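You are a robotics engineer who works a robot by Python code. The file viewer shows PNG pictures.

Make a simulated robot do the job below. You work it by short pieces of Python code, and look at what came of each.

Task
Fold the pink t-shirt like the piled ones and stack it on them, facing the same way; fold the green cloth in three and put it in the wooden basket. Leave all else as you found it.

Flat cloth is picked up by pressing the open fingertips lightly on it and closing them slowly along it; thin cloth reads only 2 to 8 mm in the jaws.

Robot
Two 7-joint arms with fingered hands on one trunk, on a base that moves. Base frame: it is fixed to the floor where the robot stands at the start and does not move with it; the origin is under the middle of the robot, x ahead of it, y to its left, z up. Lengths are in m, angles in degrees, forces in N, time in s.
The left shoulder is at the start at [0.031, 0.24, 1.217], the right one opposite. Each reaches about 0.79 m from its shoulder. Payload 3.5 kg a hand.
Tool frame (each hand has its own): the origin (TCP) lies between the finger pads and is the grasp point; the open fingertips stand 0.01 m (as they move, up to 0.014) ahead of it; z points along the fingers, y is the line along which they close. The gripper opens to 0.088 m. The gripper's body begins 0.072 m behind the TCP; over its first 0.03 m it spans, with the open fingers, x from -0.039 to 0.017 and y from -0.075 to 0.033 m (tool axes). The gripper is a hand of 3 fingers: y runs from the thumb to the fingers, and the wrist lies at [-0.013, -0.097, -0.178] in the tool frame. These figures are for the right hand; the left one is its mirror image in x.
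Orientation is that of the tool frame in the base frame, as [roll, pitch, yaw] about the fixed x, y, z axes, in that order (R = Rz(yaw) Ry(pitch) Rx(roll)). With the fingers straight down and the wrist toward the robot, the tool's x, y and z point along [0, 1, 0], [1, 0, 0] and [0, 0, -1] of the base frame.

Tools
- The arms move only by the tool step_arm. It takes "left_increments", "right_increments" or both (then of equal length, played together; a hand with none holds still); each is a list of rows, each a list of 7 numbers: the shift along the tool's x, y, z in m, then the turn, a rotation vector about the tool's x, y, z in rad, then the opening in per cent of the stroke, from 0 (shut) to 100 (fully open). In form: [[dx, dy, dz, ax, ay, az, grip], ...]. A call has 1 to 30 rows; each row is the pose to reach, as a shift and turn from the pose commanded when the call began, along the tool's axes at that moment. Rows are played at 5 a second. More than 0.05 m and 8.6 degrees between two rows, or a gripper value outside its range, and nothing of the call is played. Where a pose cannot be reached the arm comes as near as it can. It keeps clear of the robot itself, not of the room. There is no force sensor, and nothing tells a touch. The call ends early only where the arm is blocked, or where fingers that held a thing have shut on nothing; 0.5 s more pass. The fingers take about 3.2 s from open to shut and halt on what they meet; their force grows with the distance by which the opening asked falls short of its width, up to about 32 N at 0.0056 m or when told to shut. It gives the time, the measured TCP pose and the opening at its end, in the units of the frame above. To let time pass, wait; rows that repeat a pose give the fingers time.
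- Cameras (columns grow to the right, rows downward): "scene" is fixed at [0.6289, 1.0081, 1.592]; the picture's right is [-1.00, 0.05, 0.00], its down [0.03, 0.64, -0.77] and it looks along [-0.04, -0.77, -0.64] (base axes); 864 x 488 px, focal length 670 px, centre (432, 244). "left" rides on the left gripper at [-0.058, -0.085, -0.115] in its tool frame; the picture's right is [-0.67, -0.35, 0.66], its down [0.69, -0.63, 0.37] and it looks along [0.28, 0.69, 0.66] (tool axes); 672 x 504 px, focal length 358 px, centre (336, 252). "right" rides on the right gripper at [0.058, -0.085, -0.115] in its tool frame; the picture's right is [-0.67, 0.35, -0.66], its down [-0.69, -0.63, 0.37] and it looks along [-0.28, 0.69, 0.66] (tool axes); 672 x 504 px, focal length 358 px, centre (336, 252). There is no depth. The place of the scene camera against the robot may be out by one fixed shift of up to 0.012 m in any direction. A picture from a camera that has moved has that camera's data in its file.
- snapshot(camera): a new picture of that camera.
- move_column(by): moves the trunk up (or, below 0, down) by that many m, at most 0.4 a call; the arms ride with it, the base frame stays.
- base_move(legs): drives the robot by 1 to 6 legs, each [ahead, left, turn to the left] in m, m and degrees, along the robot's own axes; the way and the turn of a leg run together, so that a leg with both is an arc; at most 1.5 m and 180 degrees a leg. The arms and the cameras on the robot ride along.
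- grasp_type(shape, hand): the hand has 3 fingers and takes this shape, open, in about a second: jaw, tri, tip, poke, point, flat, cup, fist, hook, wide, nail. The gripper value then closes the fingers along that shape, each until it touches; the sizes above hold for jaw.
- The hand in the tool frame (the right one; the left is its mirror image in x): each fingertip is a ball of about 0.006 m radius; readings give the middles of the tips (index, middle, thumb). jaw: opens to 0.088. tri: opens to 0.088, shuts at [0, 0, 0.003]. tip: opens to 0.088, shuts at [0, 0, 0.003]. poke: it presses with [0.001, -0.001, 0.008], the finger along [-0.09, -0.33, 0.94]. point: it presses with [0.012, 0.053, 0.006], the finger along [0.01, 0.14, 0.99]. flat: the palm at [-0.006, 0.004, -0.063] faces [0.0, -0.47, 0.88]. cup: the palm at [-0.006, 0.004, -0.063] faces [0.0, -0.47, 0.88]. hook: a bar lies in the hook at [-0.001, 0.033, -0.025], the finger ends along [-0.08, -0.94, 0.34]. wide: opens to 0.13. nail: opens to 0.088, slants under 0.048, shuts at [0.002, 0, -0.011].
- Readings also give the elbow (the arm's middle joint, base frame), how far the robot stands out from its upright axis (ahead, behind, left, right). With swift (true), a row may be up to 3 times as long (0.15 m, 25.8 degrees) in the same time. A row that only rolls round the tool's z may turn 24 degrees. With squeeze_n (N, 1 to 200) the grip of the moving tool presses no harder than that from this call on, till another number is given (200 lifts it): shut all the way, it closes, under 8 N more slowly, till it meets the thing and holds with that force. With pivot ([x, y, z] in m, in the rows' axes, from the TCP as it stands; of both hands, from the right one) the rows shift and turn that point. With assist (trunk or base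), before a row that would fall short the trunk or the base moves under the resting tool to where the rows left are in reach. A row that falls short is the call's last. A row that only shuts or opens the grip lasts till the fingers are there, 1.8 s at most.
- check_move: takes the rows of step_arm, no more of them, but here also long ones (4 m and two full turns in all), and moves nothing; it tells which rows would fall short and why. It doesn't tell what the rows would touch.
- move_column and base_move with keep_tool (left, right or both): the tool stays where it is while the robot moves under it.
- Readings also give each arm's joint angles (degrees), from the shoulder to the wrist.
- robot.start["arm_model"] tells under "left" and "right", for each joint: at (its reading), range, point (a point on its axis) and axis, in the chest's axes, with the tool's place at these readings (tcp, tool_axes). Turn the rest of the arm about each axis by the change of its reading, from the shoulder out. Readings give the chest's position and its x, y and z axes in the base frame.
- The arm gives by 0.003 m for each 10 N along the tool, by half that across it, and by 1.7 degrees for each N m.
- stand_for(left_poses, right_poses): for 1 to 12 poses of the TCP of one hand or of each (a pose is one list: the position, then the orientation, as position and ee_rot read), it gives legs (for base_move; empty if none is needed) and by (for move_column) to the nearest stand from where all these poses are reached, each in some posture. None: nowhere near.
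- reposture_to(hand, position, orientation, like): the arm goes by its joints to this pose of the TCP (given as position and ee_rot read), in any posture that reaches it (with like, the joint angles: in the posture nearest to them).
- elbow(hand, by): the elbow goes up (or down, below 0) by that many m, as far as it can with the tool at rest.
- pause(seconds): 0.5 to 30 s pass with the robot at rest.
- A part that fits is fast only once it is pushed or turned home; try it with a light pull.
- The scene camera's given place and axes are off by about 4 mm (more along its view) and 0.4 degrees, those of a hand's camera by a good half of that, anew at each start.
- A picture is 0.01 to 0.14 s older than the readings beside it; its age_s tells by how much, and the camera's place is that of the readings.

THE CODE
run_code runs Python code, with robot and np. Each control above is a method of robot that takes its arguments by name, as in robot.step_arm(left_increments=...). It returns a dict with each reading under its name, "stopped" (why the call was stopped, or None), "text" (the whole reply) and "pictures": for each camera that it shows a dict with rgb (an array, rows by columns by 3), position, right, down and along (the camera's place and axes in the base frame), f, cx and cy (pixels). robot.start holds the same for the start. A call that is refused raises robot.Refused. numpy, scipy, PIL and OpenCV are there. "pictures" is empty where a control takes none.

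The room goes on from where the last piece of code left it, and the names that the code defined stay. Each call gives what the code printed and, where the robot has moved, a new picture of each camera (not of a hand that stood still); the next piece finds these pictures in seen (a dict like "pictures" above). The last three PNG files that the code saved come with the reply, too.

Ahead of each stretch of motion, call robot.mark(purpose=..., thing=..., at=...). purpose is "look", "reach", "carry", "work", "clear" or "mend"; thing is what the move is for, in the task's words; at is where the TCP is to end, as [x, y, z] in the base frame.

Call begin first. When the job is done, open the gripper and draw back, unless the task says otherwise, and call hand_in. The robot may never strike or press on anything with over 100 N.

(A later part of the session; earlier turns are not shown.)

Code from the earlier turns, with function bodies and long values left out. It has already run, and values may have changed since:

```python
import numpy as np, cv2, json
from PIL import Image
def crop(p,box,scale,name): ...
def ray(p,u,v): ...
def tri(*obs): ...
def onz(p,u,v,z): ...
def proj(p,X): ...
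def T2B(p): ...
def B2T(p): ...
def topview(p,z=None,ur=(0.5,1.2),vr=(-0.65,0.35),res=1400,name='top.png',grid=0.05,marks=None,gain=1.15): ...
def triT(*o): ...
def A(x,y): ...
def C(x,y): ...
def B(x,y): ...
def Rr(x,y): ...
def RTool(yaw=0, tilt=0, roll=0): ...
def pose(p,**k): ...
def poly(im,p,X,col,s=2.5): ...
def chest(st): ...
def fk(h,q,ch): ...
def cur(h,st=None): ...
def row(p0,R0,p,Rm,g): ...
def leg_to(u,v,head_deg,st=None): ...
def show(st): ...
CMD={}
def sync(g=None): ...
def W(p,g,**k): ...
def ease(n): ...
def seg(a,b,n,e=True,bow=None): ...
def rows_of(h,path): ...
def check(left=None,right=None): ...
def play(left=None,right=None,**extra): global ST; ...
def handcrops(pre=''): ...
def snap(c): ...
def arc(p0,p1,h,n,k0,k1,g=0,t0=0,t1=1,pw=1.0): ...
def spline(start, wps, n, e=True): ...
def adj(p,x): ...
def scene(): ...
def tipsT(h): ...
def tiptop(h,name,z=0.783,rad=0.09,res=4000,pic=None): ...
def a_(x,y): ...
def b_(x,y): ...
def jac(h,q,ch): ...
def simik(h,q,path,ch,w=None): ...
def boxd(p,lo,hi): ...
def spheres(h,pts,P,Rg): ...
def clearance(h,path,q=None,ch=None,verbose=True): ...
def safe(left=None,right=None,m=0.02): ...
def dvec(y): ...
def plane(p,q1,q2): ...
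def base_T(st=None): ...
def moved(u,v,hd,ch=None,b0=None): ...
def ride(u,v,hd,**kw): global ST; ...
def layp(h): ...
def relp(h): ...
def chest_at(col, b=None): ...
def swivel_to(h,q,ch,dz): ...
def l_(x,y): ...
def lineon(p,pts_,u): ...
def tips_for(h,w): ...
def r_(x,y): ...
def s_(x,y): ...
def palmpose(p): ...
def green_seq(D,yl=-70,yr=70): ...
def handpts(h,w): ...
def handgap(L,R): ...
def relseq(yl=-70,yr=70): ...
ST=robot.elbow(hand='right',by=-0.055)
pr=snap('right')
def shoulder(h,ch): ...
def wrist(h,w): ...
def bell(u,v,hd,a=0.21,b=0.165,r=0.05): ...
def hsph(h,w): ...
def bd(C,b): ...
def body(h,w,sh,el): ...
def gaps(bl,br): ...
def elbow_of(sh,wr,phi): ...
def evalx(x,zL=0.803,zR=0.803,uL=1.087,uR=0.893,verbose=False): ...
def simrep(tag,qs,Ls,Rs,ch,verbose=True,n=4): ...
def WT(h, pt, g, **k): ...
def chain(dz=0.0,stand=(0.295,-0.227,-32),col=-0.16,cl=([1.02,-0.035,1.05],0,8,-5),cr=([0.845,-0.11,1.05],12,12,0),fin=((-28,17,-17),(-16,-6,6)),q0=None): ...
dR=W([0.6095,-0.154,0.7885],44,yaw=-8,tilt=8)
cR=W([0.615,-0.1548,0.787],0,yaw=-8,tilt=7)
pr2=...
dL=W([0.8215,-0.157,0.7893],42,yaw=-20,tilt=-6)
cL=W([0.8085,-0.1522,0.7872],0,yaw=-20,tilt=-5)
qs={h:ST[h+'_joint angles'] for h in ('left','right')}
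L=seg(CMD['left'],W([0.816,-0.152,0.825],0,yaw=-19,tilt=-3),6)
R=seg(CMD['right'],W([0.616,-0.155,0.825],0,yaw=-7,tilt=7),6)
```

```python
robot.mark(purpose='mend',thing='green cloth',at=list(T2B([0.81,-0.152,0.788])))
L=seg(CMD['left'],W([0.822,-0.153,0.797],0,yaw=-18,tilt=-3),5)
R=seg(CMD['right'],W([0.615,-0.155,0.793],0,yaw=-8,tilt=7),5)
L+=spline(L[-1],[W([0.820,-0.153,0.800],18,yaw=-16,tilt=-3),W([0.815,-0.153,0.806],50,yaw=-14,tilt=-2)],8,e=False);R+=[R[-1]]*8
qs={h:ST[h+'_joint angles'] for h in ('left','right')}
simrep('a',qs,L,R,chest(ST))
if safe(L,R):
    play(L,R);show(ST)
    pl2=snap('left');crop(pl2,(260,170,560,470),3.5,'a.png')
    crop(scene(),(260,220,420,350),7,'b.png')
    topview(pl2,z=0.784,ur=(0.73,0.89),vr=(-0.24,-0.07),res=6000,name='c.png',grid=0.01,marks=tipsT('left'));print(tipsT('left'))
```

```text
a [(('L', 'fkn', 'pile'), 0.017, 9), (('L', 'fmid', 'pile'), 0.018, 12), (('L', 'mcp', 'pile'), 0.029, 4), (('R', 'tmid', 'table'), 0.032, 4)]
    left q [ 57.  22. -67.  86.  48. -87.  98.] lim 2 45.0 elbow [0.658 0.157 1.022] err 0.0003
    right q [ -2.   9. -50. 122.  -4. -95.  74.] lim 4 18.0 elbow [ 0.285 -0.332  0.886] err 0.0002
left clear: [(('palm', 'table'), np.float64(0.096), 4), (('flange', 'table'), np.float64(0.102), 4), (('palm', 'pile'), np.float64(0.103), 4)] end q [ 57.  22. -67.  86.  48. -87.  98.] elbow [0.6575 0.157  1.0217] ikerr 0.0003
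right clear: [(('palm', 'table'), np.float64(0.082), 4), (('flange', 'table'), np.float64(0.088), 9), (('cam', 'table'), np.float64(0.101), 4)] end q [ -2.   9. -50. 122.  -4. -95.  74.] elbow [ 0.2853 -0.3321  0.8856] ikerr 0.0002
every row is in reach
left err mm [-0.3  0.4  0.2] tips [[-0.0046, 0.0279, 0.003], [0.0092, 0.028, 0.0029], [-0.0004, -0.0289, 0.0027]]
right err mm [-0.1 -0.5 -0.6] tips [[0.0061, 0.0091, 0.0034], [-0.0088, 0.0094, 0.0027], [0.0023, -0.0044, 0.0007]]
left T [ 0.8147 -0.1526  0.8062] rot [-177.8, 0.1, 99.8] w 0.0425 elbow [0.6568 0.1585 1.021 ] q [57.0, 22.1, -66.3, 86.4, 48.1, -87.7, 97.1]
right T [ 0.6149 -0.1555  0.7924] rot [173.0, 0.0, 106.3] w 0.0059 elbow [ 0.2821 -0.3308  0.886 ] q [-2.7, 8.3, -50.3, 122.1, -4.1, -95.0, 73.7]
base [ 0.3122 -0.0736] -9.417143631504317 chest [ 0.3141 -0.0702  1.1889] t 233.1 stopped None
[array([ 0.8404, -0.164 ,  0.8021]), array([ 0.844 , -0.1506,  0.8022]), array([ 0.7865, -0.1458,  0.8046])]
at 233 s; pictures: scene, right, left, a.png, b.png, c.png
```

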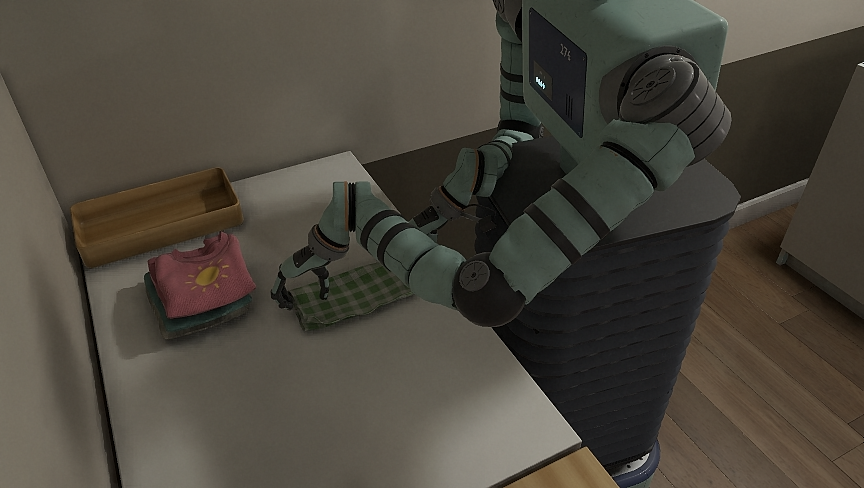

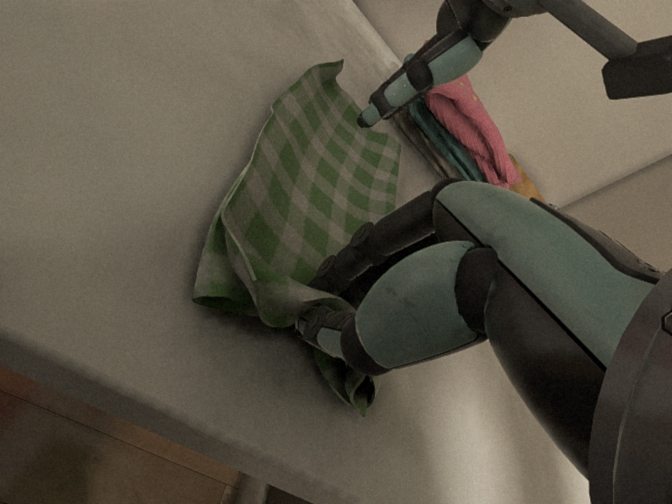

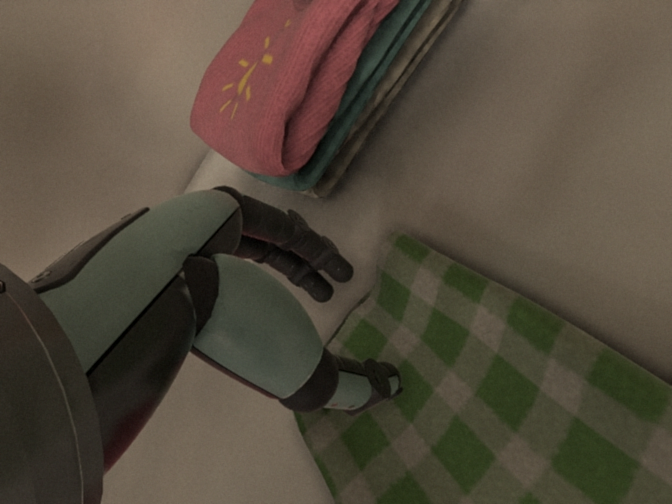

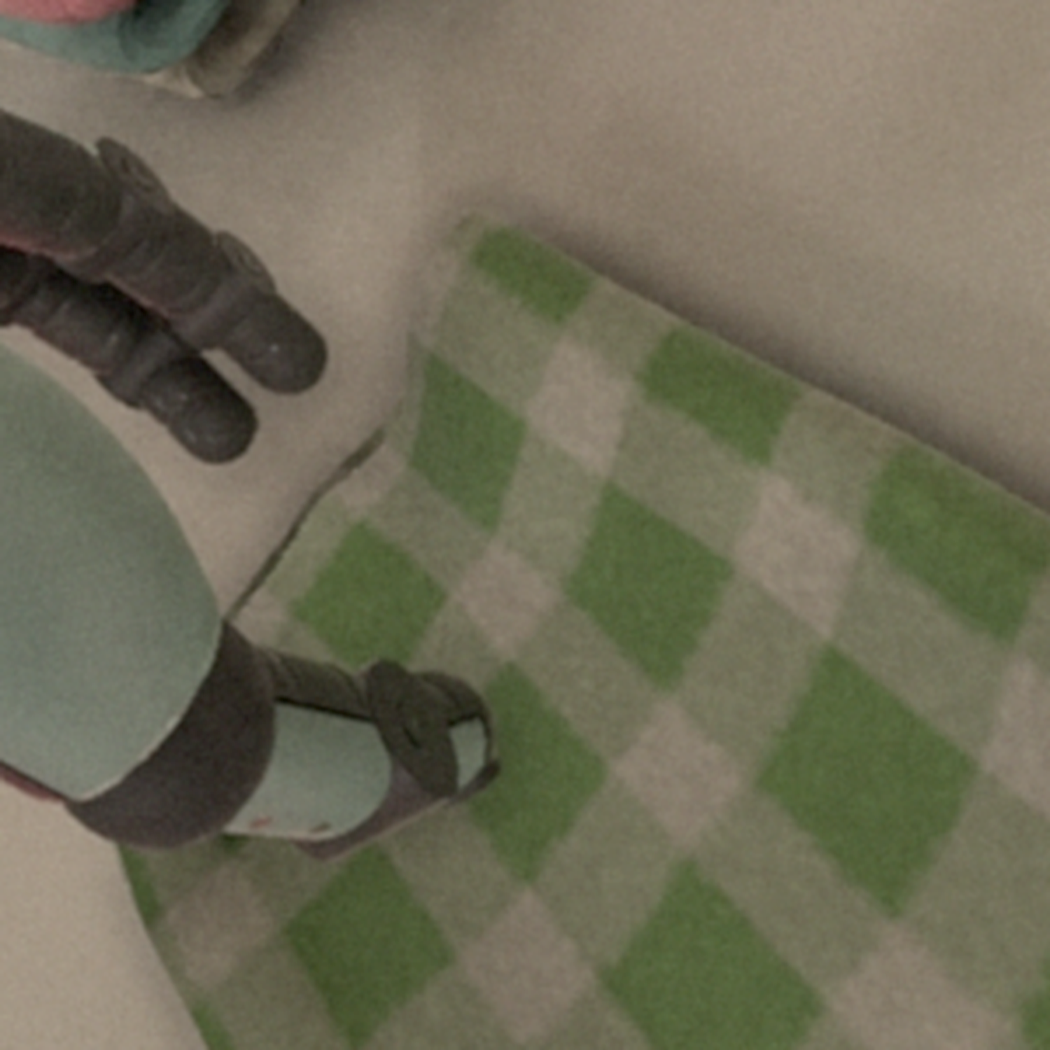

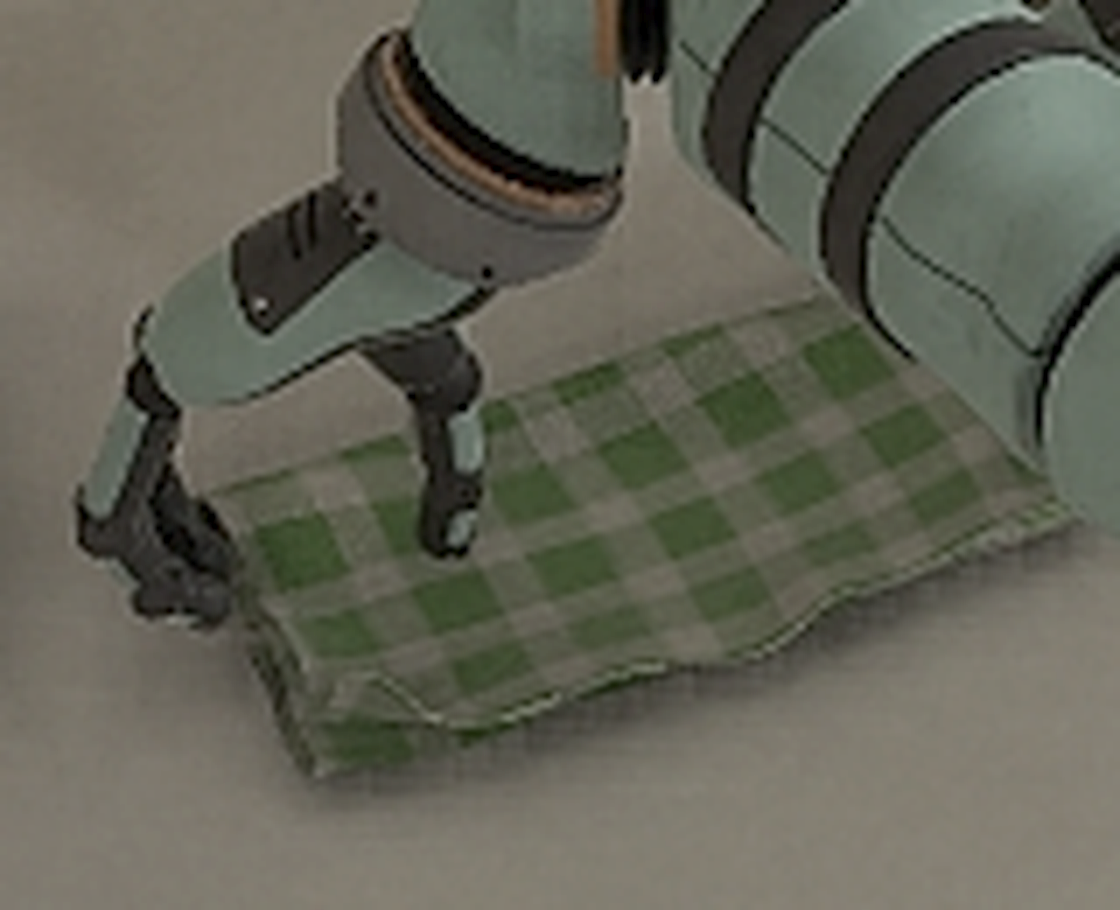

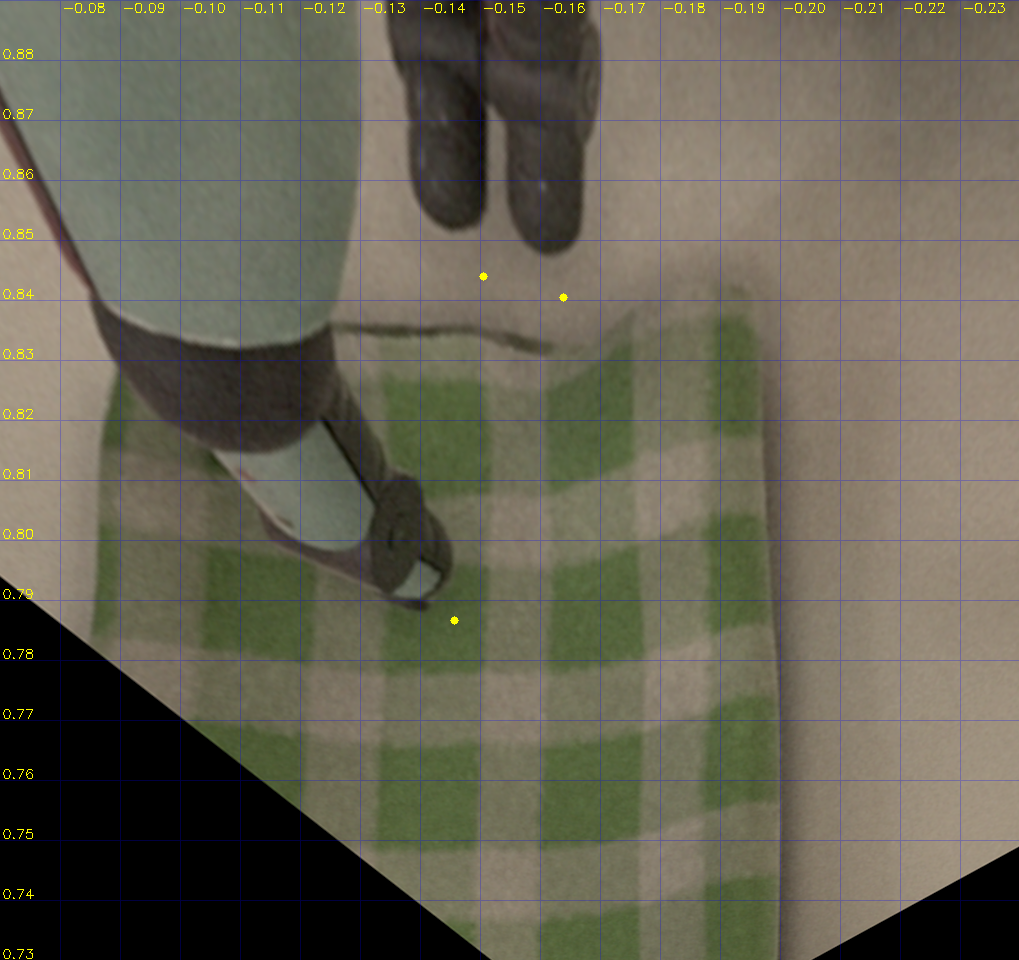

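```python
robot.mark(purpose='mend',thing='green cloth',at=list(T2B([0.803,-0.146,0.786])))
dL=W([0.8168,-0.1495,0.7862],46,yaw=-14,tilt=-1.5);cL=W([0.803,-0.146,0.7855],0,yaw=-14,tilt=-1.5)
L=seg(CMD['left'],dL,5)+seg(dL,cL,12,e=False)+[cL]*2
if safe(L,None):
    play(L,None,squeeze_n=14);show(ST)
    pl2=snap('left');crop(pl2,(260,170,520,430),4,'a.png')
    crop(scene(),(260,240,420,350),7,'b.png')
    crop(snap('right'),(260,20,460,200),5,'c.png')
```

```text
left clear: [(('palm', 'table'), np.float64(0.083), 16), (('flange', 'table'), np.float64(0.089), 18), (('cam', 'table'), np.float64(0.103), 16)] end q [ 54.  22. -68.  87.  44. -86.  99.] elbow [0.6481 0.1642 1.0091] ikerr 0.0002
every row is in reach
left err mm [ 0.2 -0.8  4.4] tips [[-0.0042, 0.0094, 0.0017], [0.0084, 0.0092, 0.0022], [-0.0023, -0.0064, 0.0016]]
left T [ 0.8032 -0.1468  0.7899] rot [-178.5, 0.3, 100.3] w 0.0092 elbow [0.6503 0.1659 1.012 ] q [54.9, 22.6, -68.1, 87.6, 44.8, -86.6, 99.4]
right T [ 0.6147 -0.1554  0.7924] rot [172.9, 0.0, 106.3] w 0.0052 elbow [ 0.2821 -0.3308  0.886 ] q [-2.6, 8.3, -50.2, 122.0, -4.1, -94.9, 73.7]
base [ 0.3122 -0.0736] -9.417143631504317 chest [ 0.3129 -0.07    1.1892] t 236.9 stopped None
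at 237 s; pictures: scene, left, a.png, b.png, c.png
```

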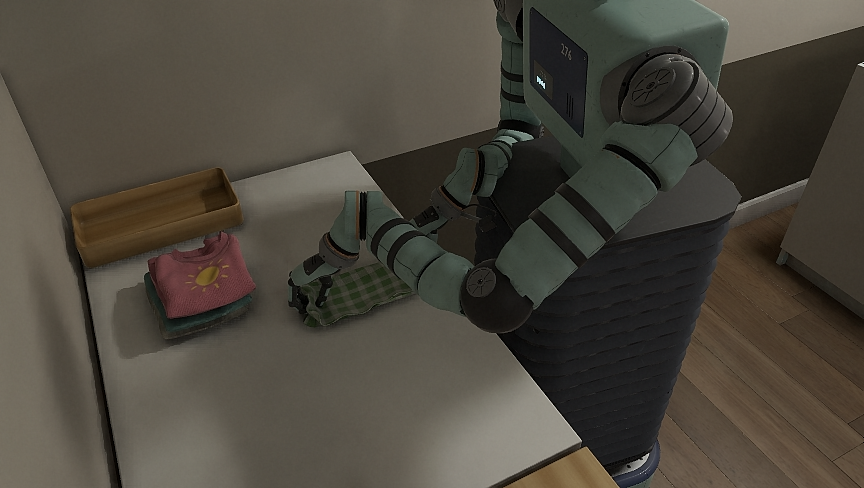

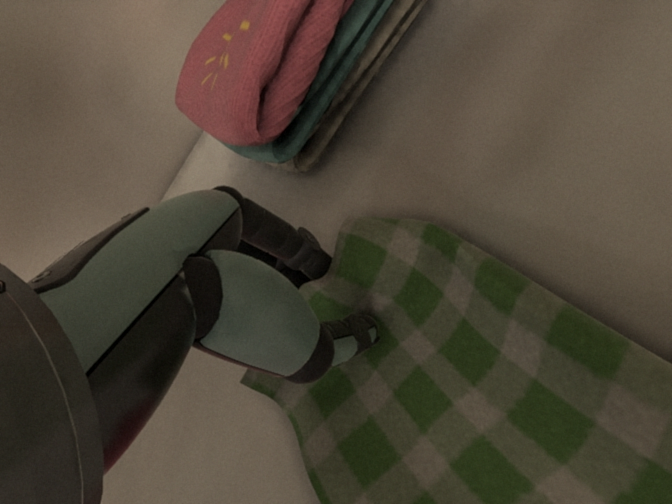

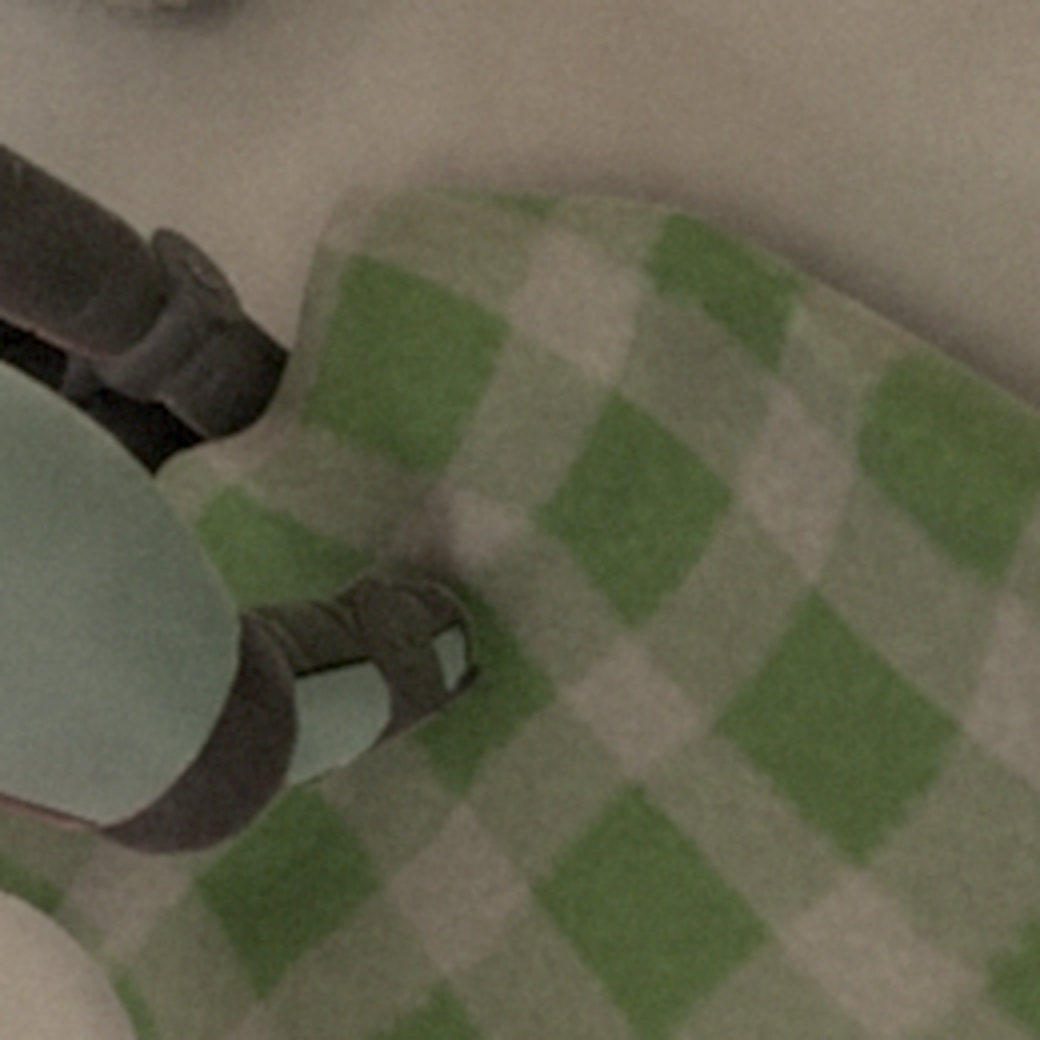

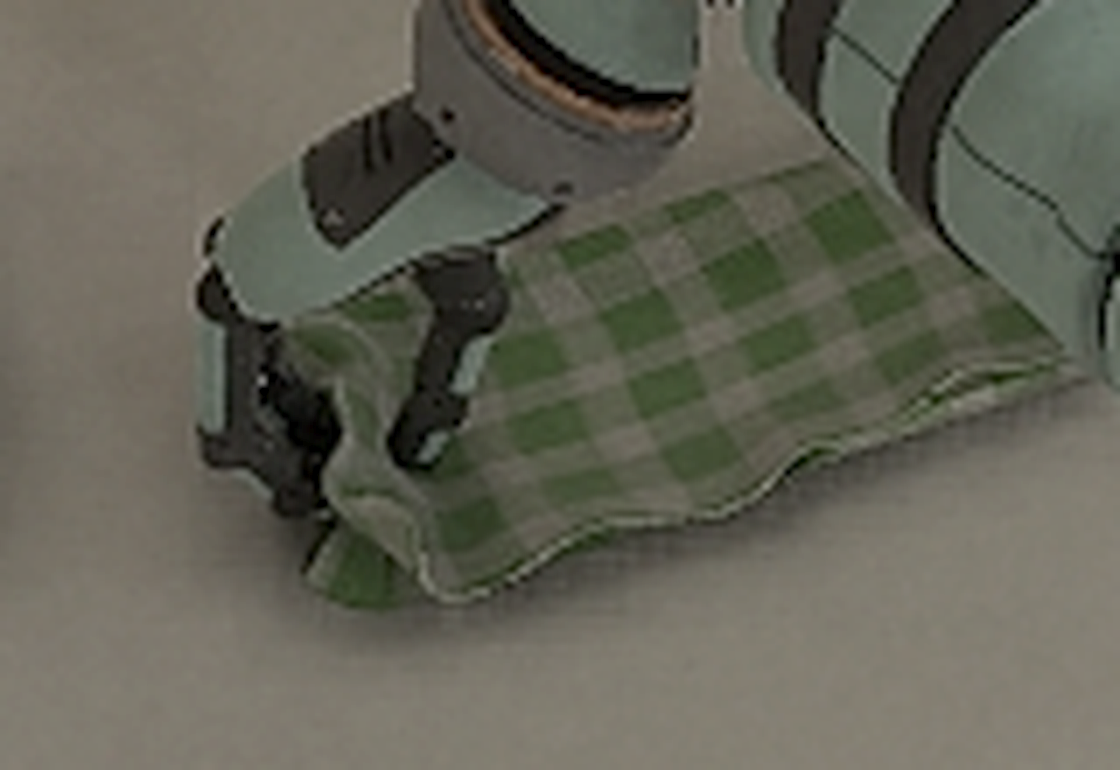

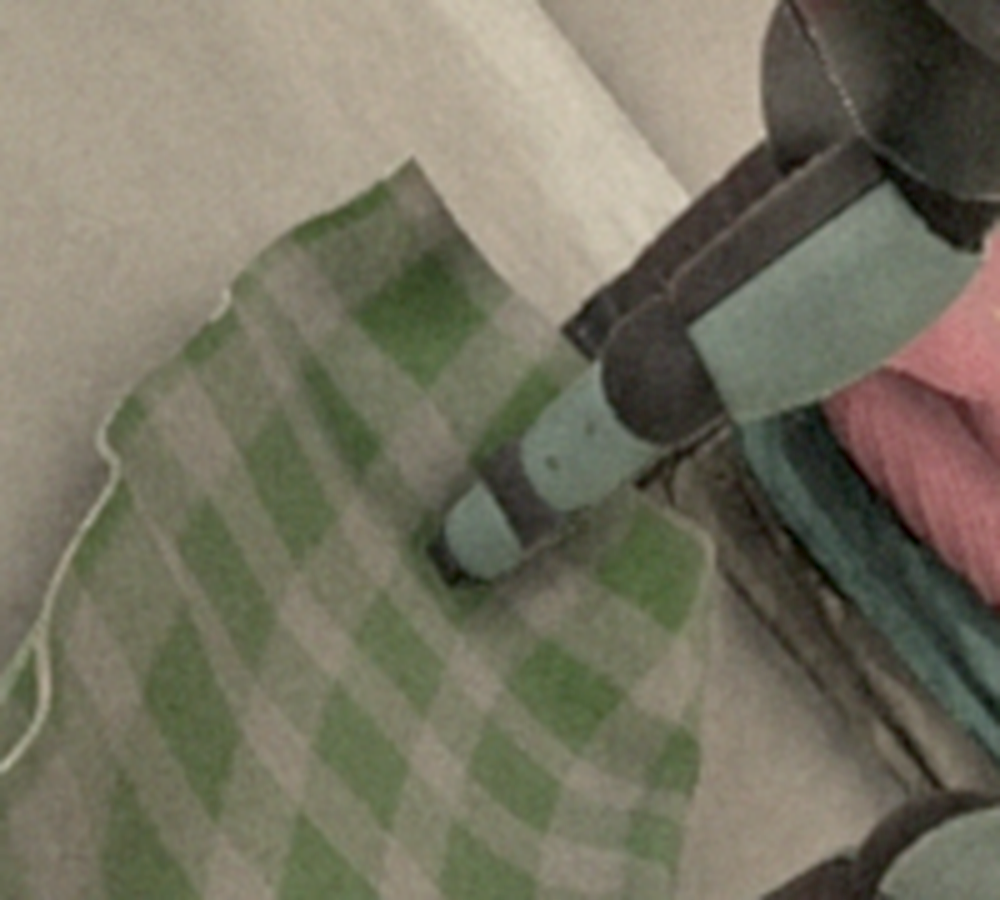

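```python
robot.mark(purpose='carry',thing='green cloth',at=list(T2B([0.895,-0.495,0.808])))
L=seg(CMD['left'],W([0.808,-0.146,0.855],0,yaw=-13,tilt=0),8)
R=seg(CMD['right'],W([0.624,-0.155,0.855],0,yaw=-6,tilt=8),8)
qs={h:ST[h+'_joint angles'] for h in ('left','right')}
simrep('a',qs,L,R,chest(ST))
if safe(L,R):
    play(L,R);show(ST)
    pl2=snap('left');crop(pl2,(220,150,672,504),2.4,'a.png')
    crop(scene(),(260,200,440,350),7,'b.png')
    crop(snap('right'),(150,20,460,460),2.4,'c.png')
```

```text
a [(('L', 'tmid', 'table'), 0.034, 0), (('R', 'tmid', 'table'), 0.037, 0), (('L', 'fkn', 'pile'), 0.039, 2), (('LR', 'cam', 'mcp'), 0.045, 7)]
    left q [ 58.  25. -64.  95.  52. -98. 103.] lim 2 45.0 elbow [0.663 0.17  1.033] err 0.0003
    right q [  -1.    3.  -47.  130.    2. -105.   67.] lim 4 14.0 elbow [ 0.297 -0.305  0.885] err 0.0003
left clear: [(('palm', 'table'), np.float64(0.089), 0), (('flange', 'table'), np.float64(0.095), 0), (('cam', 'table'), np.float64(0.108), 0)] end q [ 58.  25. -64.  95.  52. -98. 103.] elbow [0.6627 0.1704 1.0326] ikerr 0.0003
right clear: [(('palm', 'table'), np.float64(0.087), 0), (('flange', 'table'), np.float64(0.093), 0), (('cam', 'table'), np.float64(0.106), 0)] end q [  -1.    3.  -47.  130.    2. -105.   67.] elbow [ 0.2967 -0.3048  0.8846] ikerr 0.0003
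every row is in reach
left err mm [0.6 0.4 0.2] tips [[-0.0039, 0.0071, 0.0018], [0.0091, 0.0087, 0.0019], [-0.0023, -0.0064, 0.0016]]
right err mm [-0.6  0.3 -0.5] tips [[0.0068, 0.0094, 0.0037], [-0.0088, 0.0094, 0.0027], [0.0023, -0.0044, 0.0007]]
left T [ 0.8086 -0.1456  0.8552] rot [-180.0, -0.1, 101.3] w 0.0078 elbow [0.6622 0.1704 1.03  ] q [57.8, 24.7, -62.8, 95.8, 52.3, -98.9, 102.7]
right T [ 0.6234 -0.1547  0.8545] rot [172.3, 0.2, 108.3] w 0.0052 elbow [ 0.2957 -0.303   0.884 ] q [-1.3, 2.6, -47.8, 130.4, 1.6, -106.0, 66.9]
base [ 0.3122 -0.0736] -9.417143631504317 chest [ 0.3143 -0.07    1.1889] t 238.9 stopped None
at 239 s; pictures: scene, right, left, a.png, b.png, c.png
```

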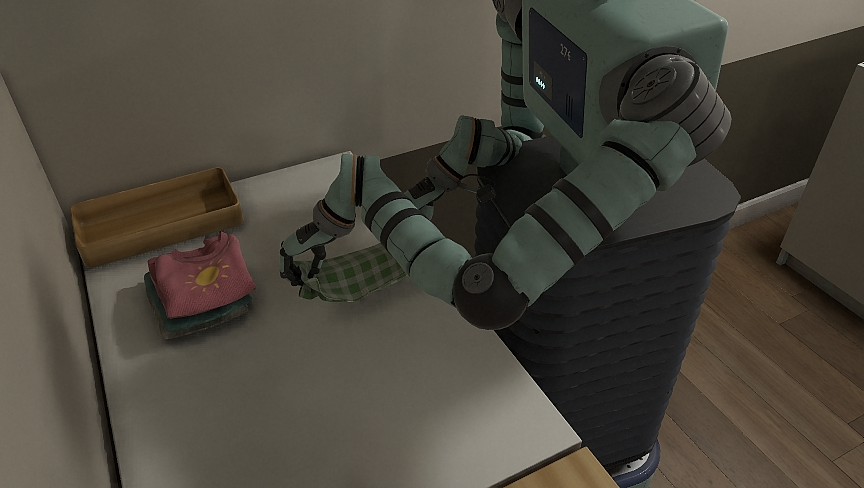

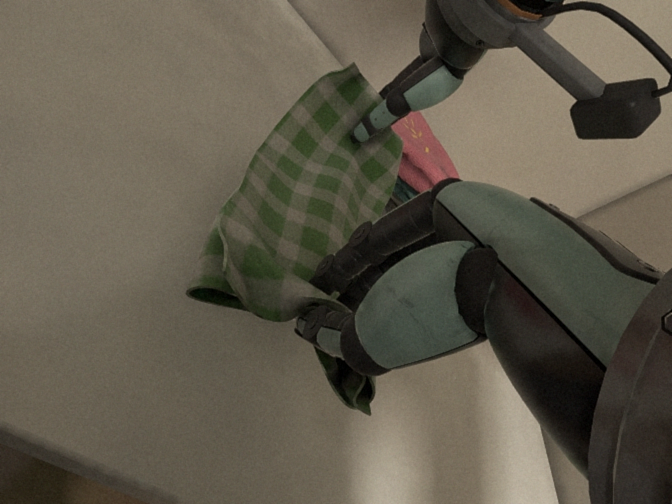

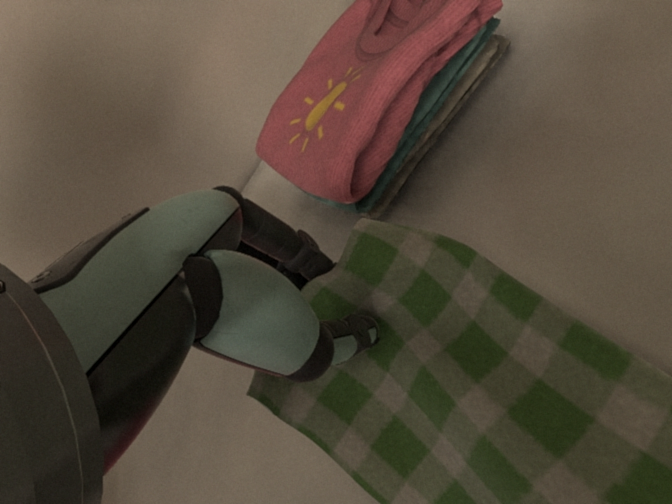

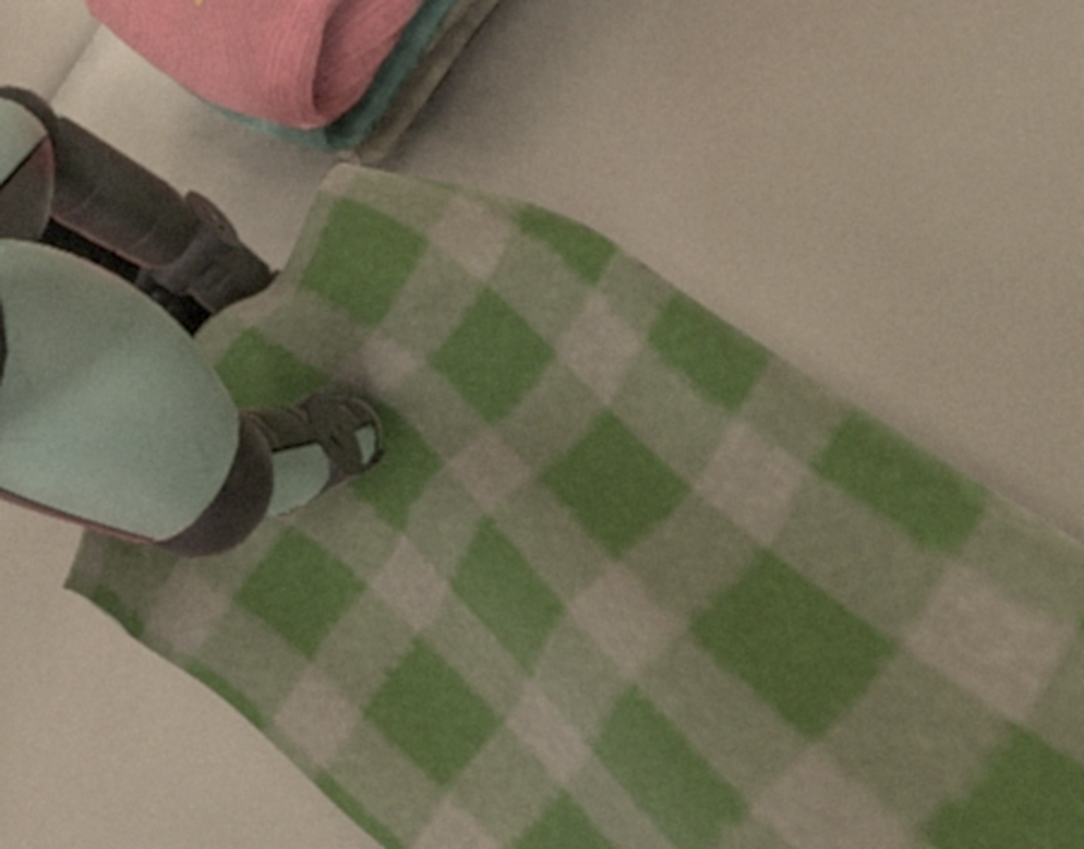

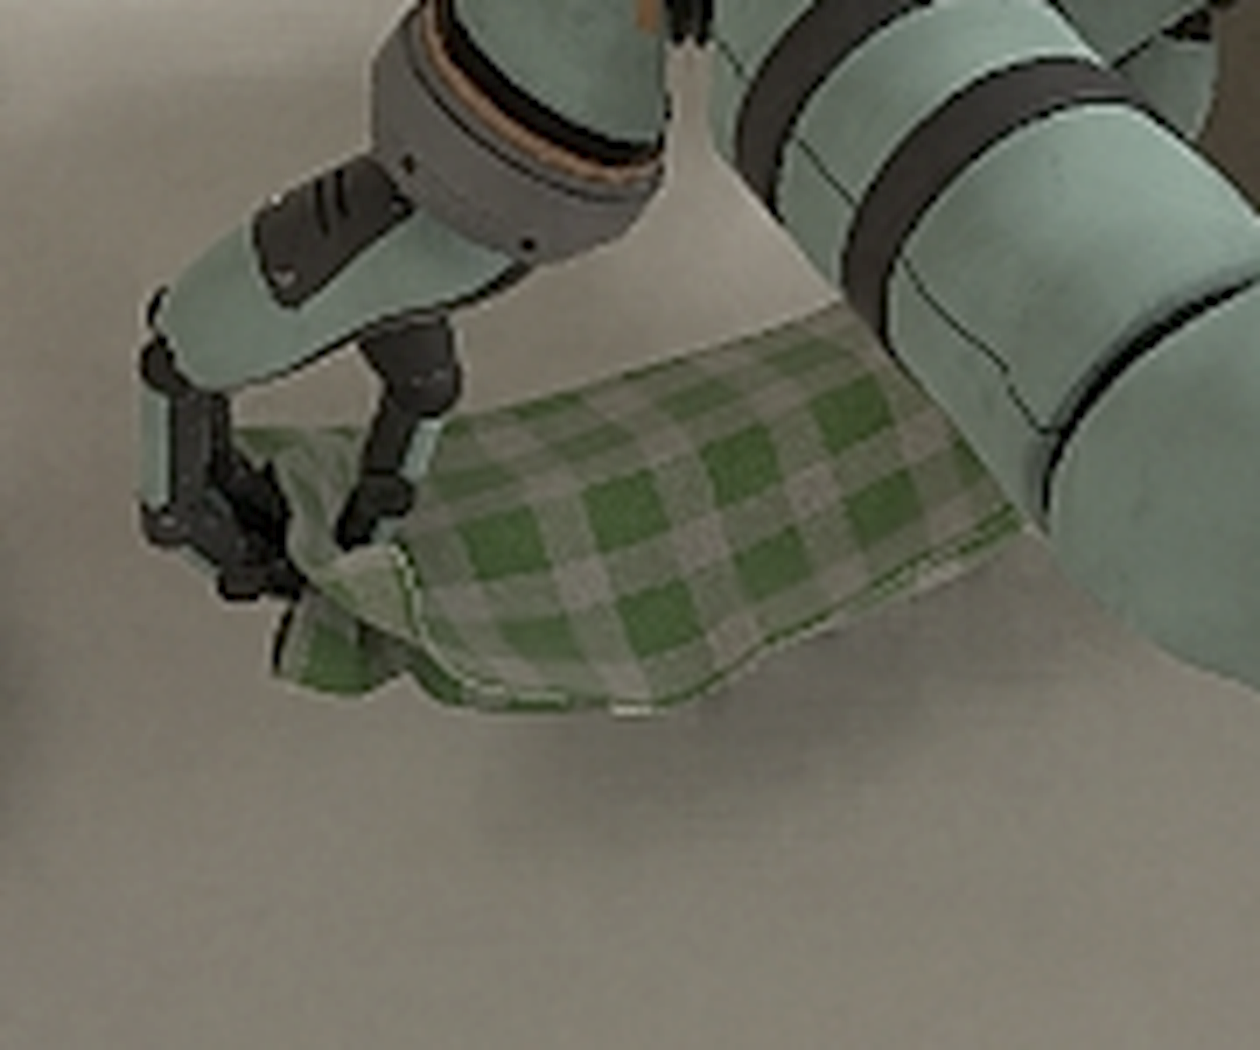

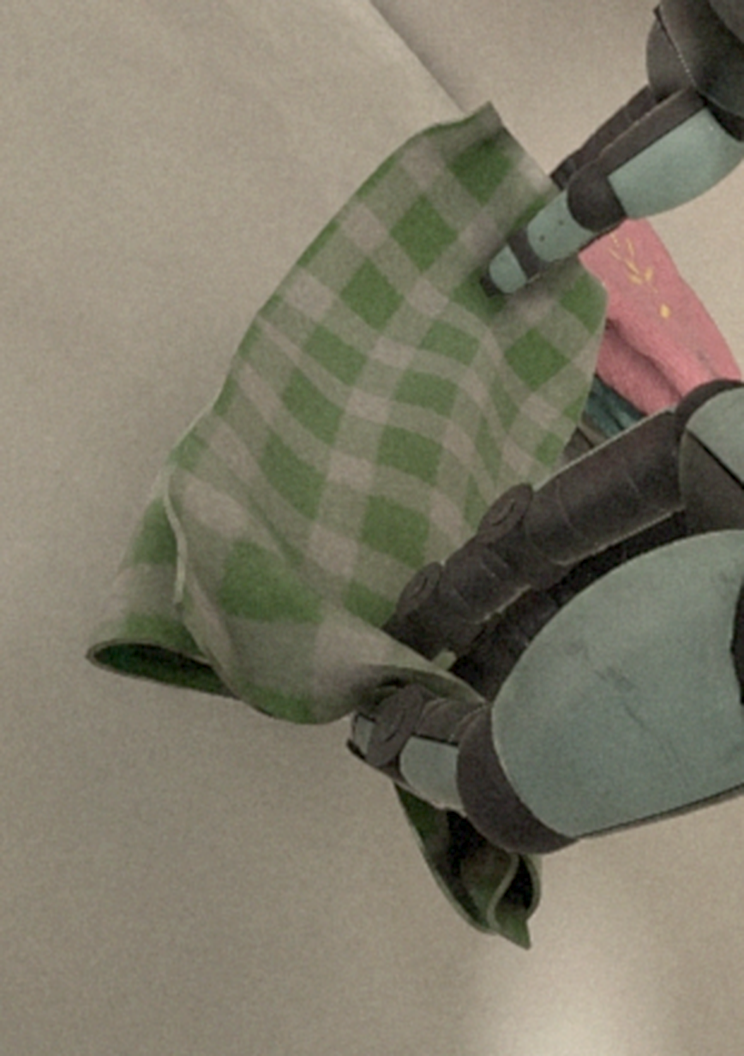

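```python
p=scene();b0=base_T()
def outline(u,v,hd,a=0.21,b=0.165,r=0.05):
    P=[]
    for sx,sy,a0 in ((1,1,0),(-1,1,90),(-1,-1,180),(1,-1,270)):
        for t in np.radians(a0+np.array([0,22,45,67,90])): P.append([sx*(a-r)+r*np.cos(t),sy*(b-r)+r*np.sin(t)])
    c,s=np.cos(np.radians(hd)),np.sin(np.radians(hd))
    return np.array(P)@np.array([[c,s],[-s,c]])+[u,v]
ims=[topview(p,z=z,ur=(0.0,0.62),vr=(-0.36,0.2),res=1100,name=None,grid=0.05,marks=list(outline(*b0))+[b0[:2]],gain=1.8) for z in (0.86,0.90)]
Image.fromarray(np.hstack(ims)).save('a.png')
im=np.array(p['rgb']).astype(float);im=np.clip((im/255)**0.6*300,0,255).astype(np.uint8)
Image.fromarray(im[100:488,420:780]).resize((1080,1164),Image.LANCZOS).save('b.png')
```

```text
at 239 s; pictures: a.png, b.png
```

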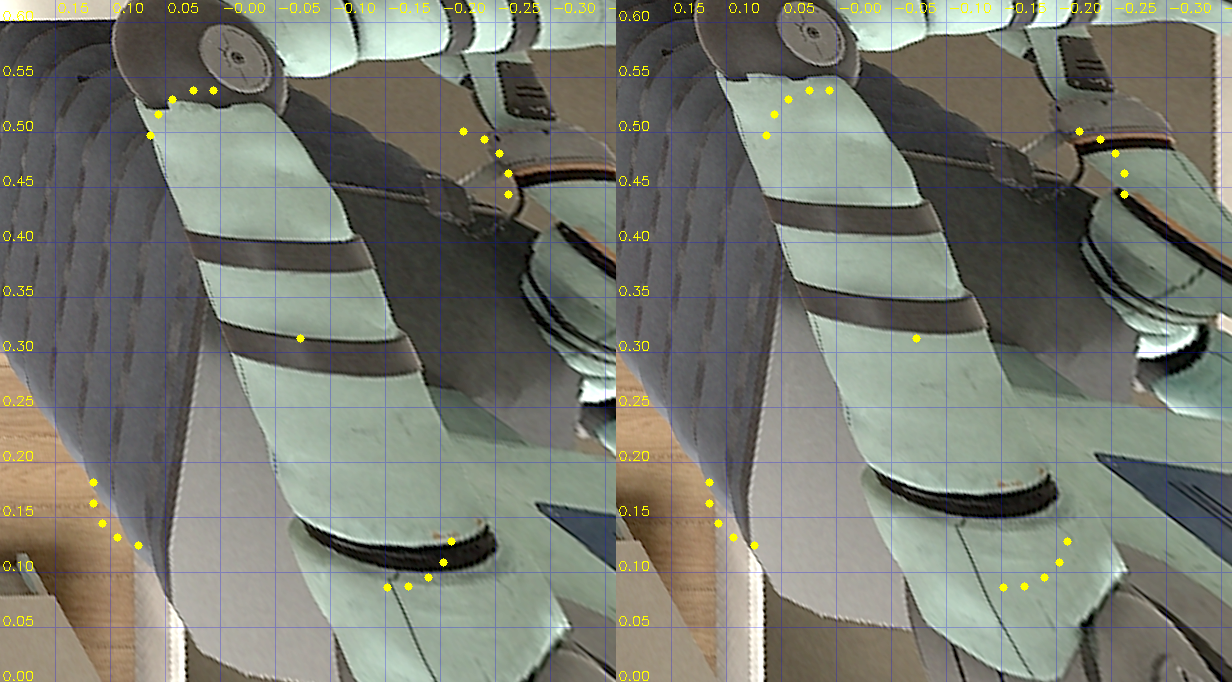

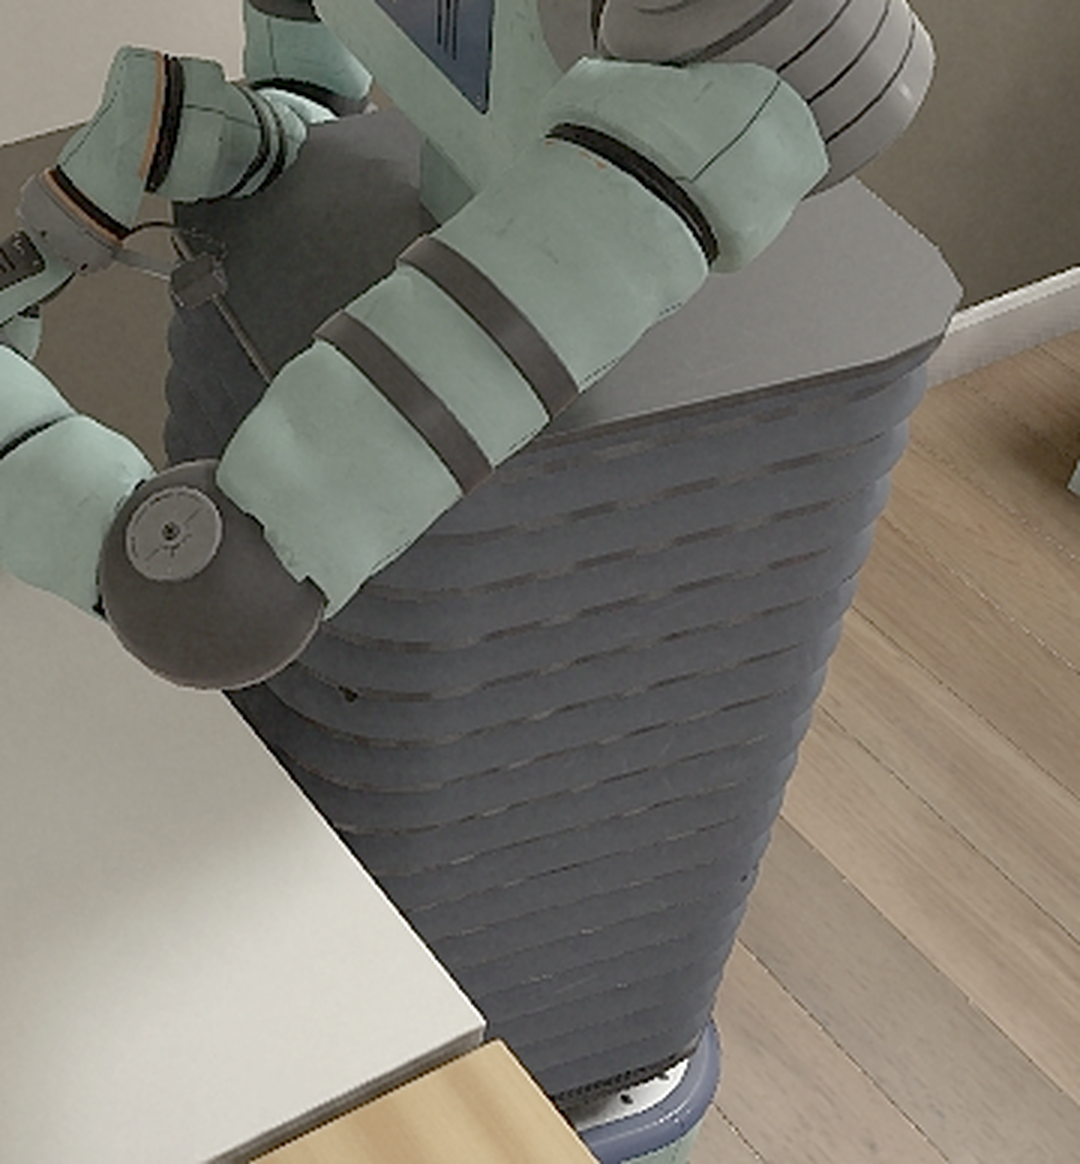

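```python
crop(pr2,(0,300,400,504),3,'a.png')
print(B2T(np.array(pr2['position'])))
for px in ((245,470),(255,480),(275,485),(240,500),(280,500),(100,450),(0,500),(150,500)):
    print(px,onz(pr2,*px,0.0), onz(pr2,*px,0.7))
topview(pr,z=0.0,ur=(0.1,0.9),vr=(-0.6,0.5),res=900,name='b.png',grid=0.1,gain=1.6,marks=[base_T()[:2]])
```

```text
[ 0.5235 -0.084   0.8911]
(245, 470) [ 0.9469 -0.2235  0.    ] [0.6052 0.0605 0.7   ]
(255, 480) [ 0.9519 -0.2605  0.    ] [0.6063 0.0526 0.7   ]
(275, 485) [ 0.9846 -0.3137 -0.    ] [0.6133 0.0412 0.7   ]
(240, 500) [ 0.8971 -0.2587  0.    ] [0.5945 0.053  0.7   ]
(280, 500) [ 0.9721 -0.348   0.    ] [0.6106 0.0338 0.7   ]
(100, 450) [0.7482 0.0441 0.    ] [0.5626 0.1179 0.7   ]
(0, 500) [0.6077 0.0859 0.    ] [0.5324 0.1269 0.7   ]
(150, 500) [ 0.7629 -0.0989  0.    ] [0.5657 0.0873 0.7   ]
at 239 s; pictures: a.png, b.png
```

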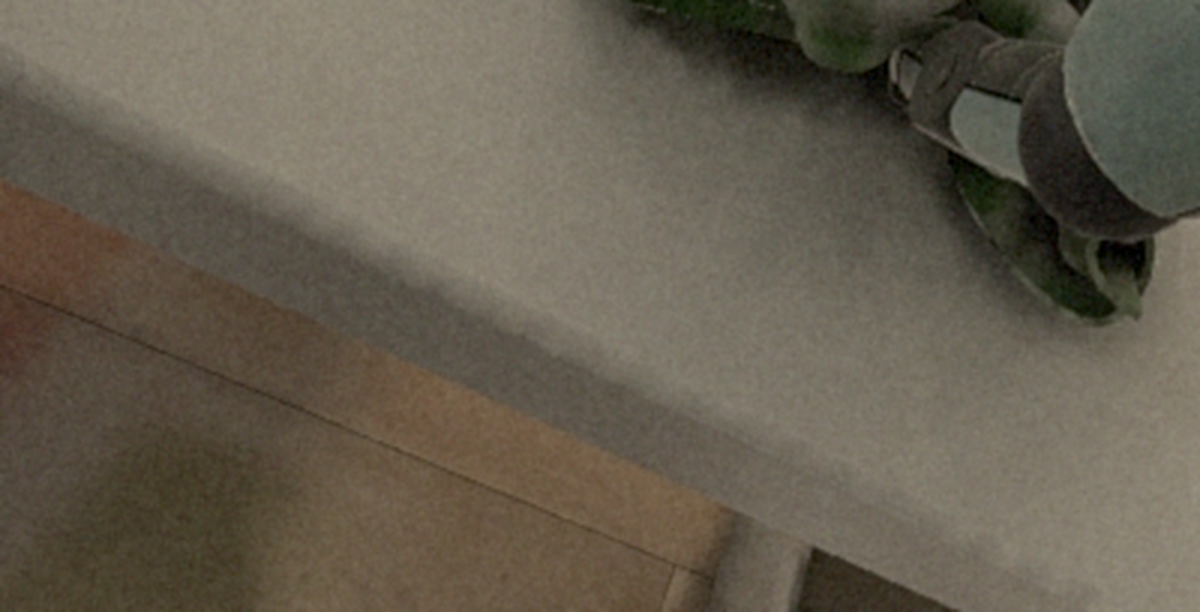

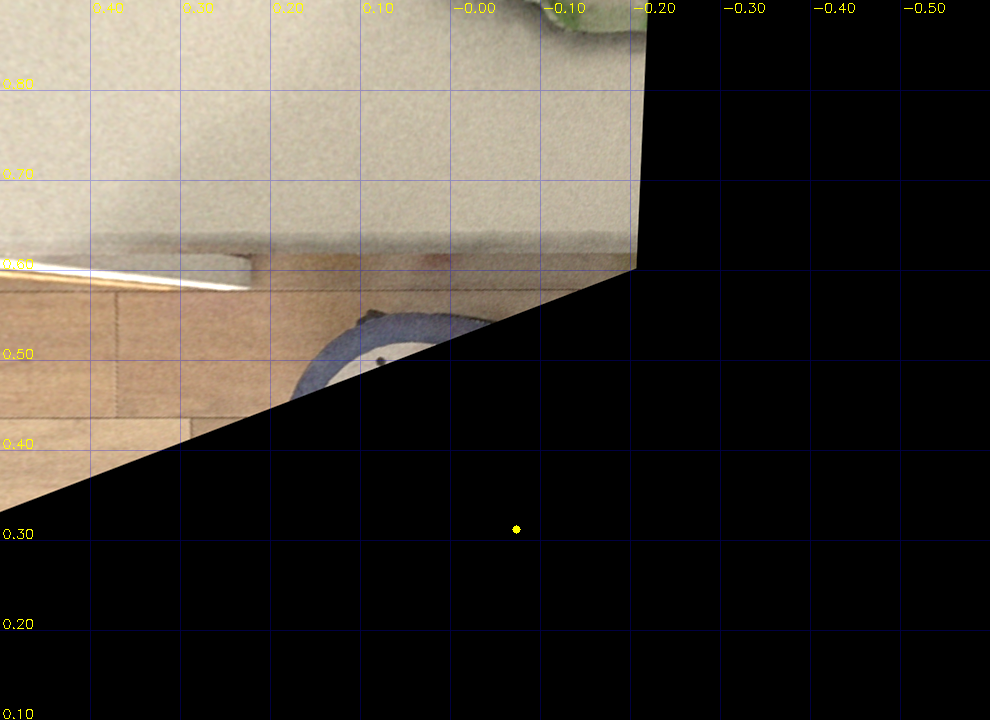

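```python
def pairposes(keys,n,e=True):
    # keys: rows of [cu,cv,cz,axis deg,dist,dz(left-right), Lyaw_rel,Ltilt,Lroll, Ryaw_rel,Rtilt,Rroll]
    from scipy.interpolate import PchipInterpolator
    K=np.array(keys,float);d=np.r_[0,np.cumsum(np.maximum(np.linalg.norm(np.diff(K[:,:3],axis=0),axis=1),1e-3))];d/=d[-1]
    P=PchipInterpolator(d,K);L=[];R=[]
    for t in np.clip(ease(n) if e else np.arange(1,n+1)/n,0,1):
        k=P(t);a=np.radians(k[3]);hv=np.array([np.cos(a)*k[4],np.sin(a)*k[4],k[5]])/2
        L.append(W(k[:3]+hv,0,yaw=k[3]+k[6],tilt=k[7],roll=k[8]));R.append(W(k[:3]-hv,0,yaw=k[3]+k[9],tilt=k[10],roll=k[11]))
    return L,R
k0=[0.716,-0.1505,0.855,2.8,0.1842,0,-15.8,0,0,-8.8,8,0]
k1=[0.765,-0.142,0.965,8,0.184,0,-16,2,-2,-9,10,0]
k2=[0.945,-0.078,1.05,22.6,0.184,0,-17,7,-6,-9,12,0]
L,R=pairposes([k0,k1,k2],16)
qs={h:ST[h+'_joint angles'] for h in ('left','right')}
simrep('a',qs,L,R,chest(ST))
ch2,f,Rz=moved(0.294,-0.226,-32);print(B2T(f(L[-1][0])),B2T(f(R[-1][0])))
robot.mark(purpose='carry',thing='green cloth',at=list(T2B([0.895,-0.495,0.808])))
if safe(L,R):
    play(L,R);show(ST)
    ch2,f,Rz=moved(0.294,-0.226,-32)
    qs={h:ST[h+'_joint angles'] for h in ('left','right')}
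    c2=(f(CMD['left'][0]),Rz@CMD['left'][1],0);d2=(f(CMD['right'][0]),Rz@CMD['right'][1],0)
    simrep('ride',qs,[c2],[d2],ch2)
    crop(scene(),(100,30,440,260),3.5,'b.png')
```

```text
a [(('LR', 'cam', 'mcp'), 0.032, 15), (('L', 'fmid', 'pile'), 0.055, 0), (('L', 'fkn', 'pile'), 0.061, 0), (('L', 'tipf', 'pile'), 0.066, 0)]
    left q [ 78.  32. -45.  64.  61. -89.  83.] lim 4 45.0 elbow [0.709 0.172 1.148] err 0.0
    right q [  53.  -17.   -7.   96.   30. -112.   40.] lim 2 1.0 elbow [ 0.544 -0.223  1.   ] err 0.0
[ 0.9686 -0.473   1.05  ] [ 0.7846 -0.4731  1.05  ]
left clear: [(('flange', 'wallB'), np.float64(0.145), 15), (('palm', 'wallB'), np.float64(0.147), 15), (('palm', 'pile'), np.float64(0.164), 0)] end q [ 78.  32. -45.  64.  61. -89.  83.] elbow [0.7089 0.1717 1.1477] ikerr 0.0
right clear: [(('elbow', 'table'), np.float64(0.131), 10), (('palm', 'table'), np.float64(0.154), 0), (('flange', 'table'), np.float64(0.16), 0)] end q [  53.  -17.   -7.   96.   30. -112.   40.] elbow [ 0.5437 -0.2234  1.0001] ikerr 0.0
every row is in reach
left err mm [ 1.3 -0.  -0.3] tips [[-0.0039, 0.0071, 0.0018], [0.0091, 0.0087, 0.0019], [-0.0016, -0.008, 0.0007]]
right err mm [-0.1  0.  -0.2] tips [[0.0068, 0.0094, 0.0037], [-0.0084, 0.0079, 0.0033], [0.0023, -0.0044, 0.0007]]
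left T [ 1.0312 -0.0427  1.0497] rot [172.9, 5.8, 118.9] w 0.0074 elbow [0.7081 0.1749 1.15  ] q [78.0, 32.9, -45.3, 65.1, 62.1, -89.6, 83.8]
right T [ 0.86   -0.1133  1.0498] rot [167.9, 0.2, 127.9] w 0.0052 elbow [ 0.5904 -0.35    1.046 ] q [62.8, 11.9, -33.0, 97.7, 55.0, -108.0, 69.5]
base [ 0.3122 -0.0736] -9.417143631504317 chest [ 0.3164 -0.0701  1.1892] t 243.2 stopped None
ride [(('R', 'elbow', 'wallR'), -0.053, 0), (('R', 'forearm', 'wallR'), -0.019, 0), (('R', 'upper', 'wallR'), -0.006, 0), (('LR', 'cam', 'mcp'), 0.032, 0)]
    left q [ 78.  33. -45.  65.  62. -89.  84.] lim 2 56.0 elbow [ 0.757 -0.15   1.149] err 0.0
    right q [  63.   12.  -33.   97.   55. -107.   69.] lim 2 35.0 elbow [ 0.447 -0.589  1.046] err 0.0001
at 243 s; pictures: scene, right, left, b.png
```

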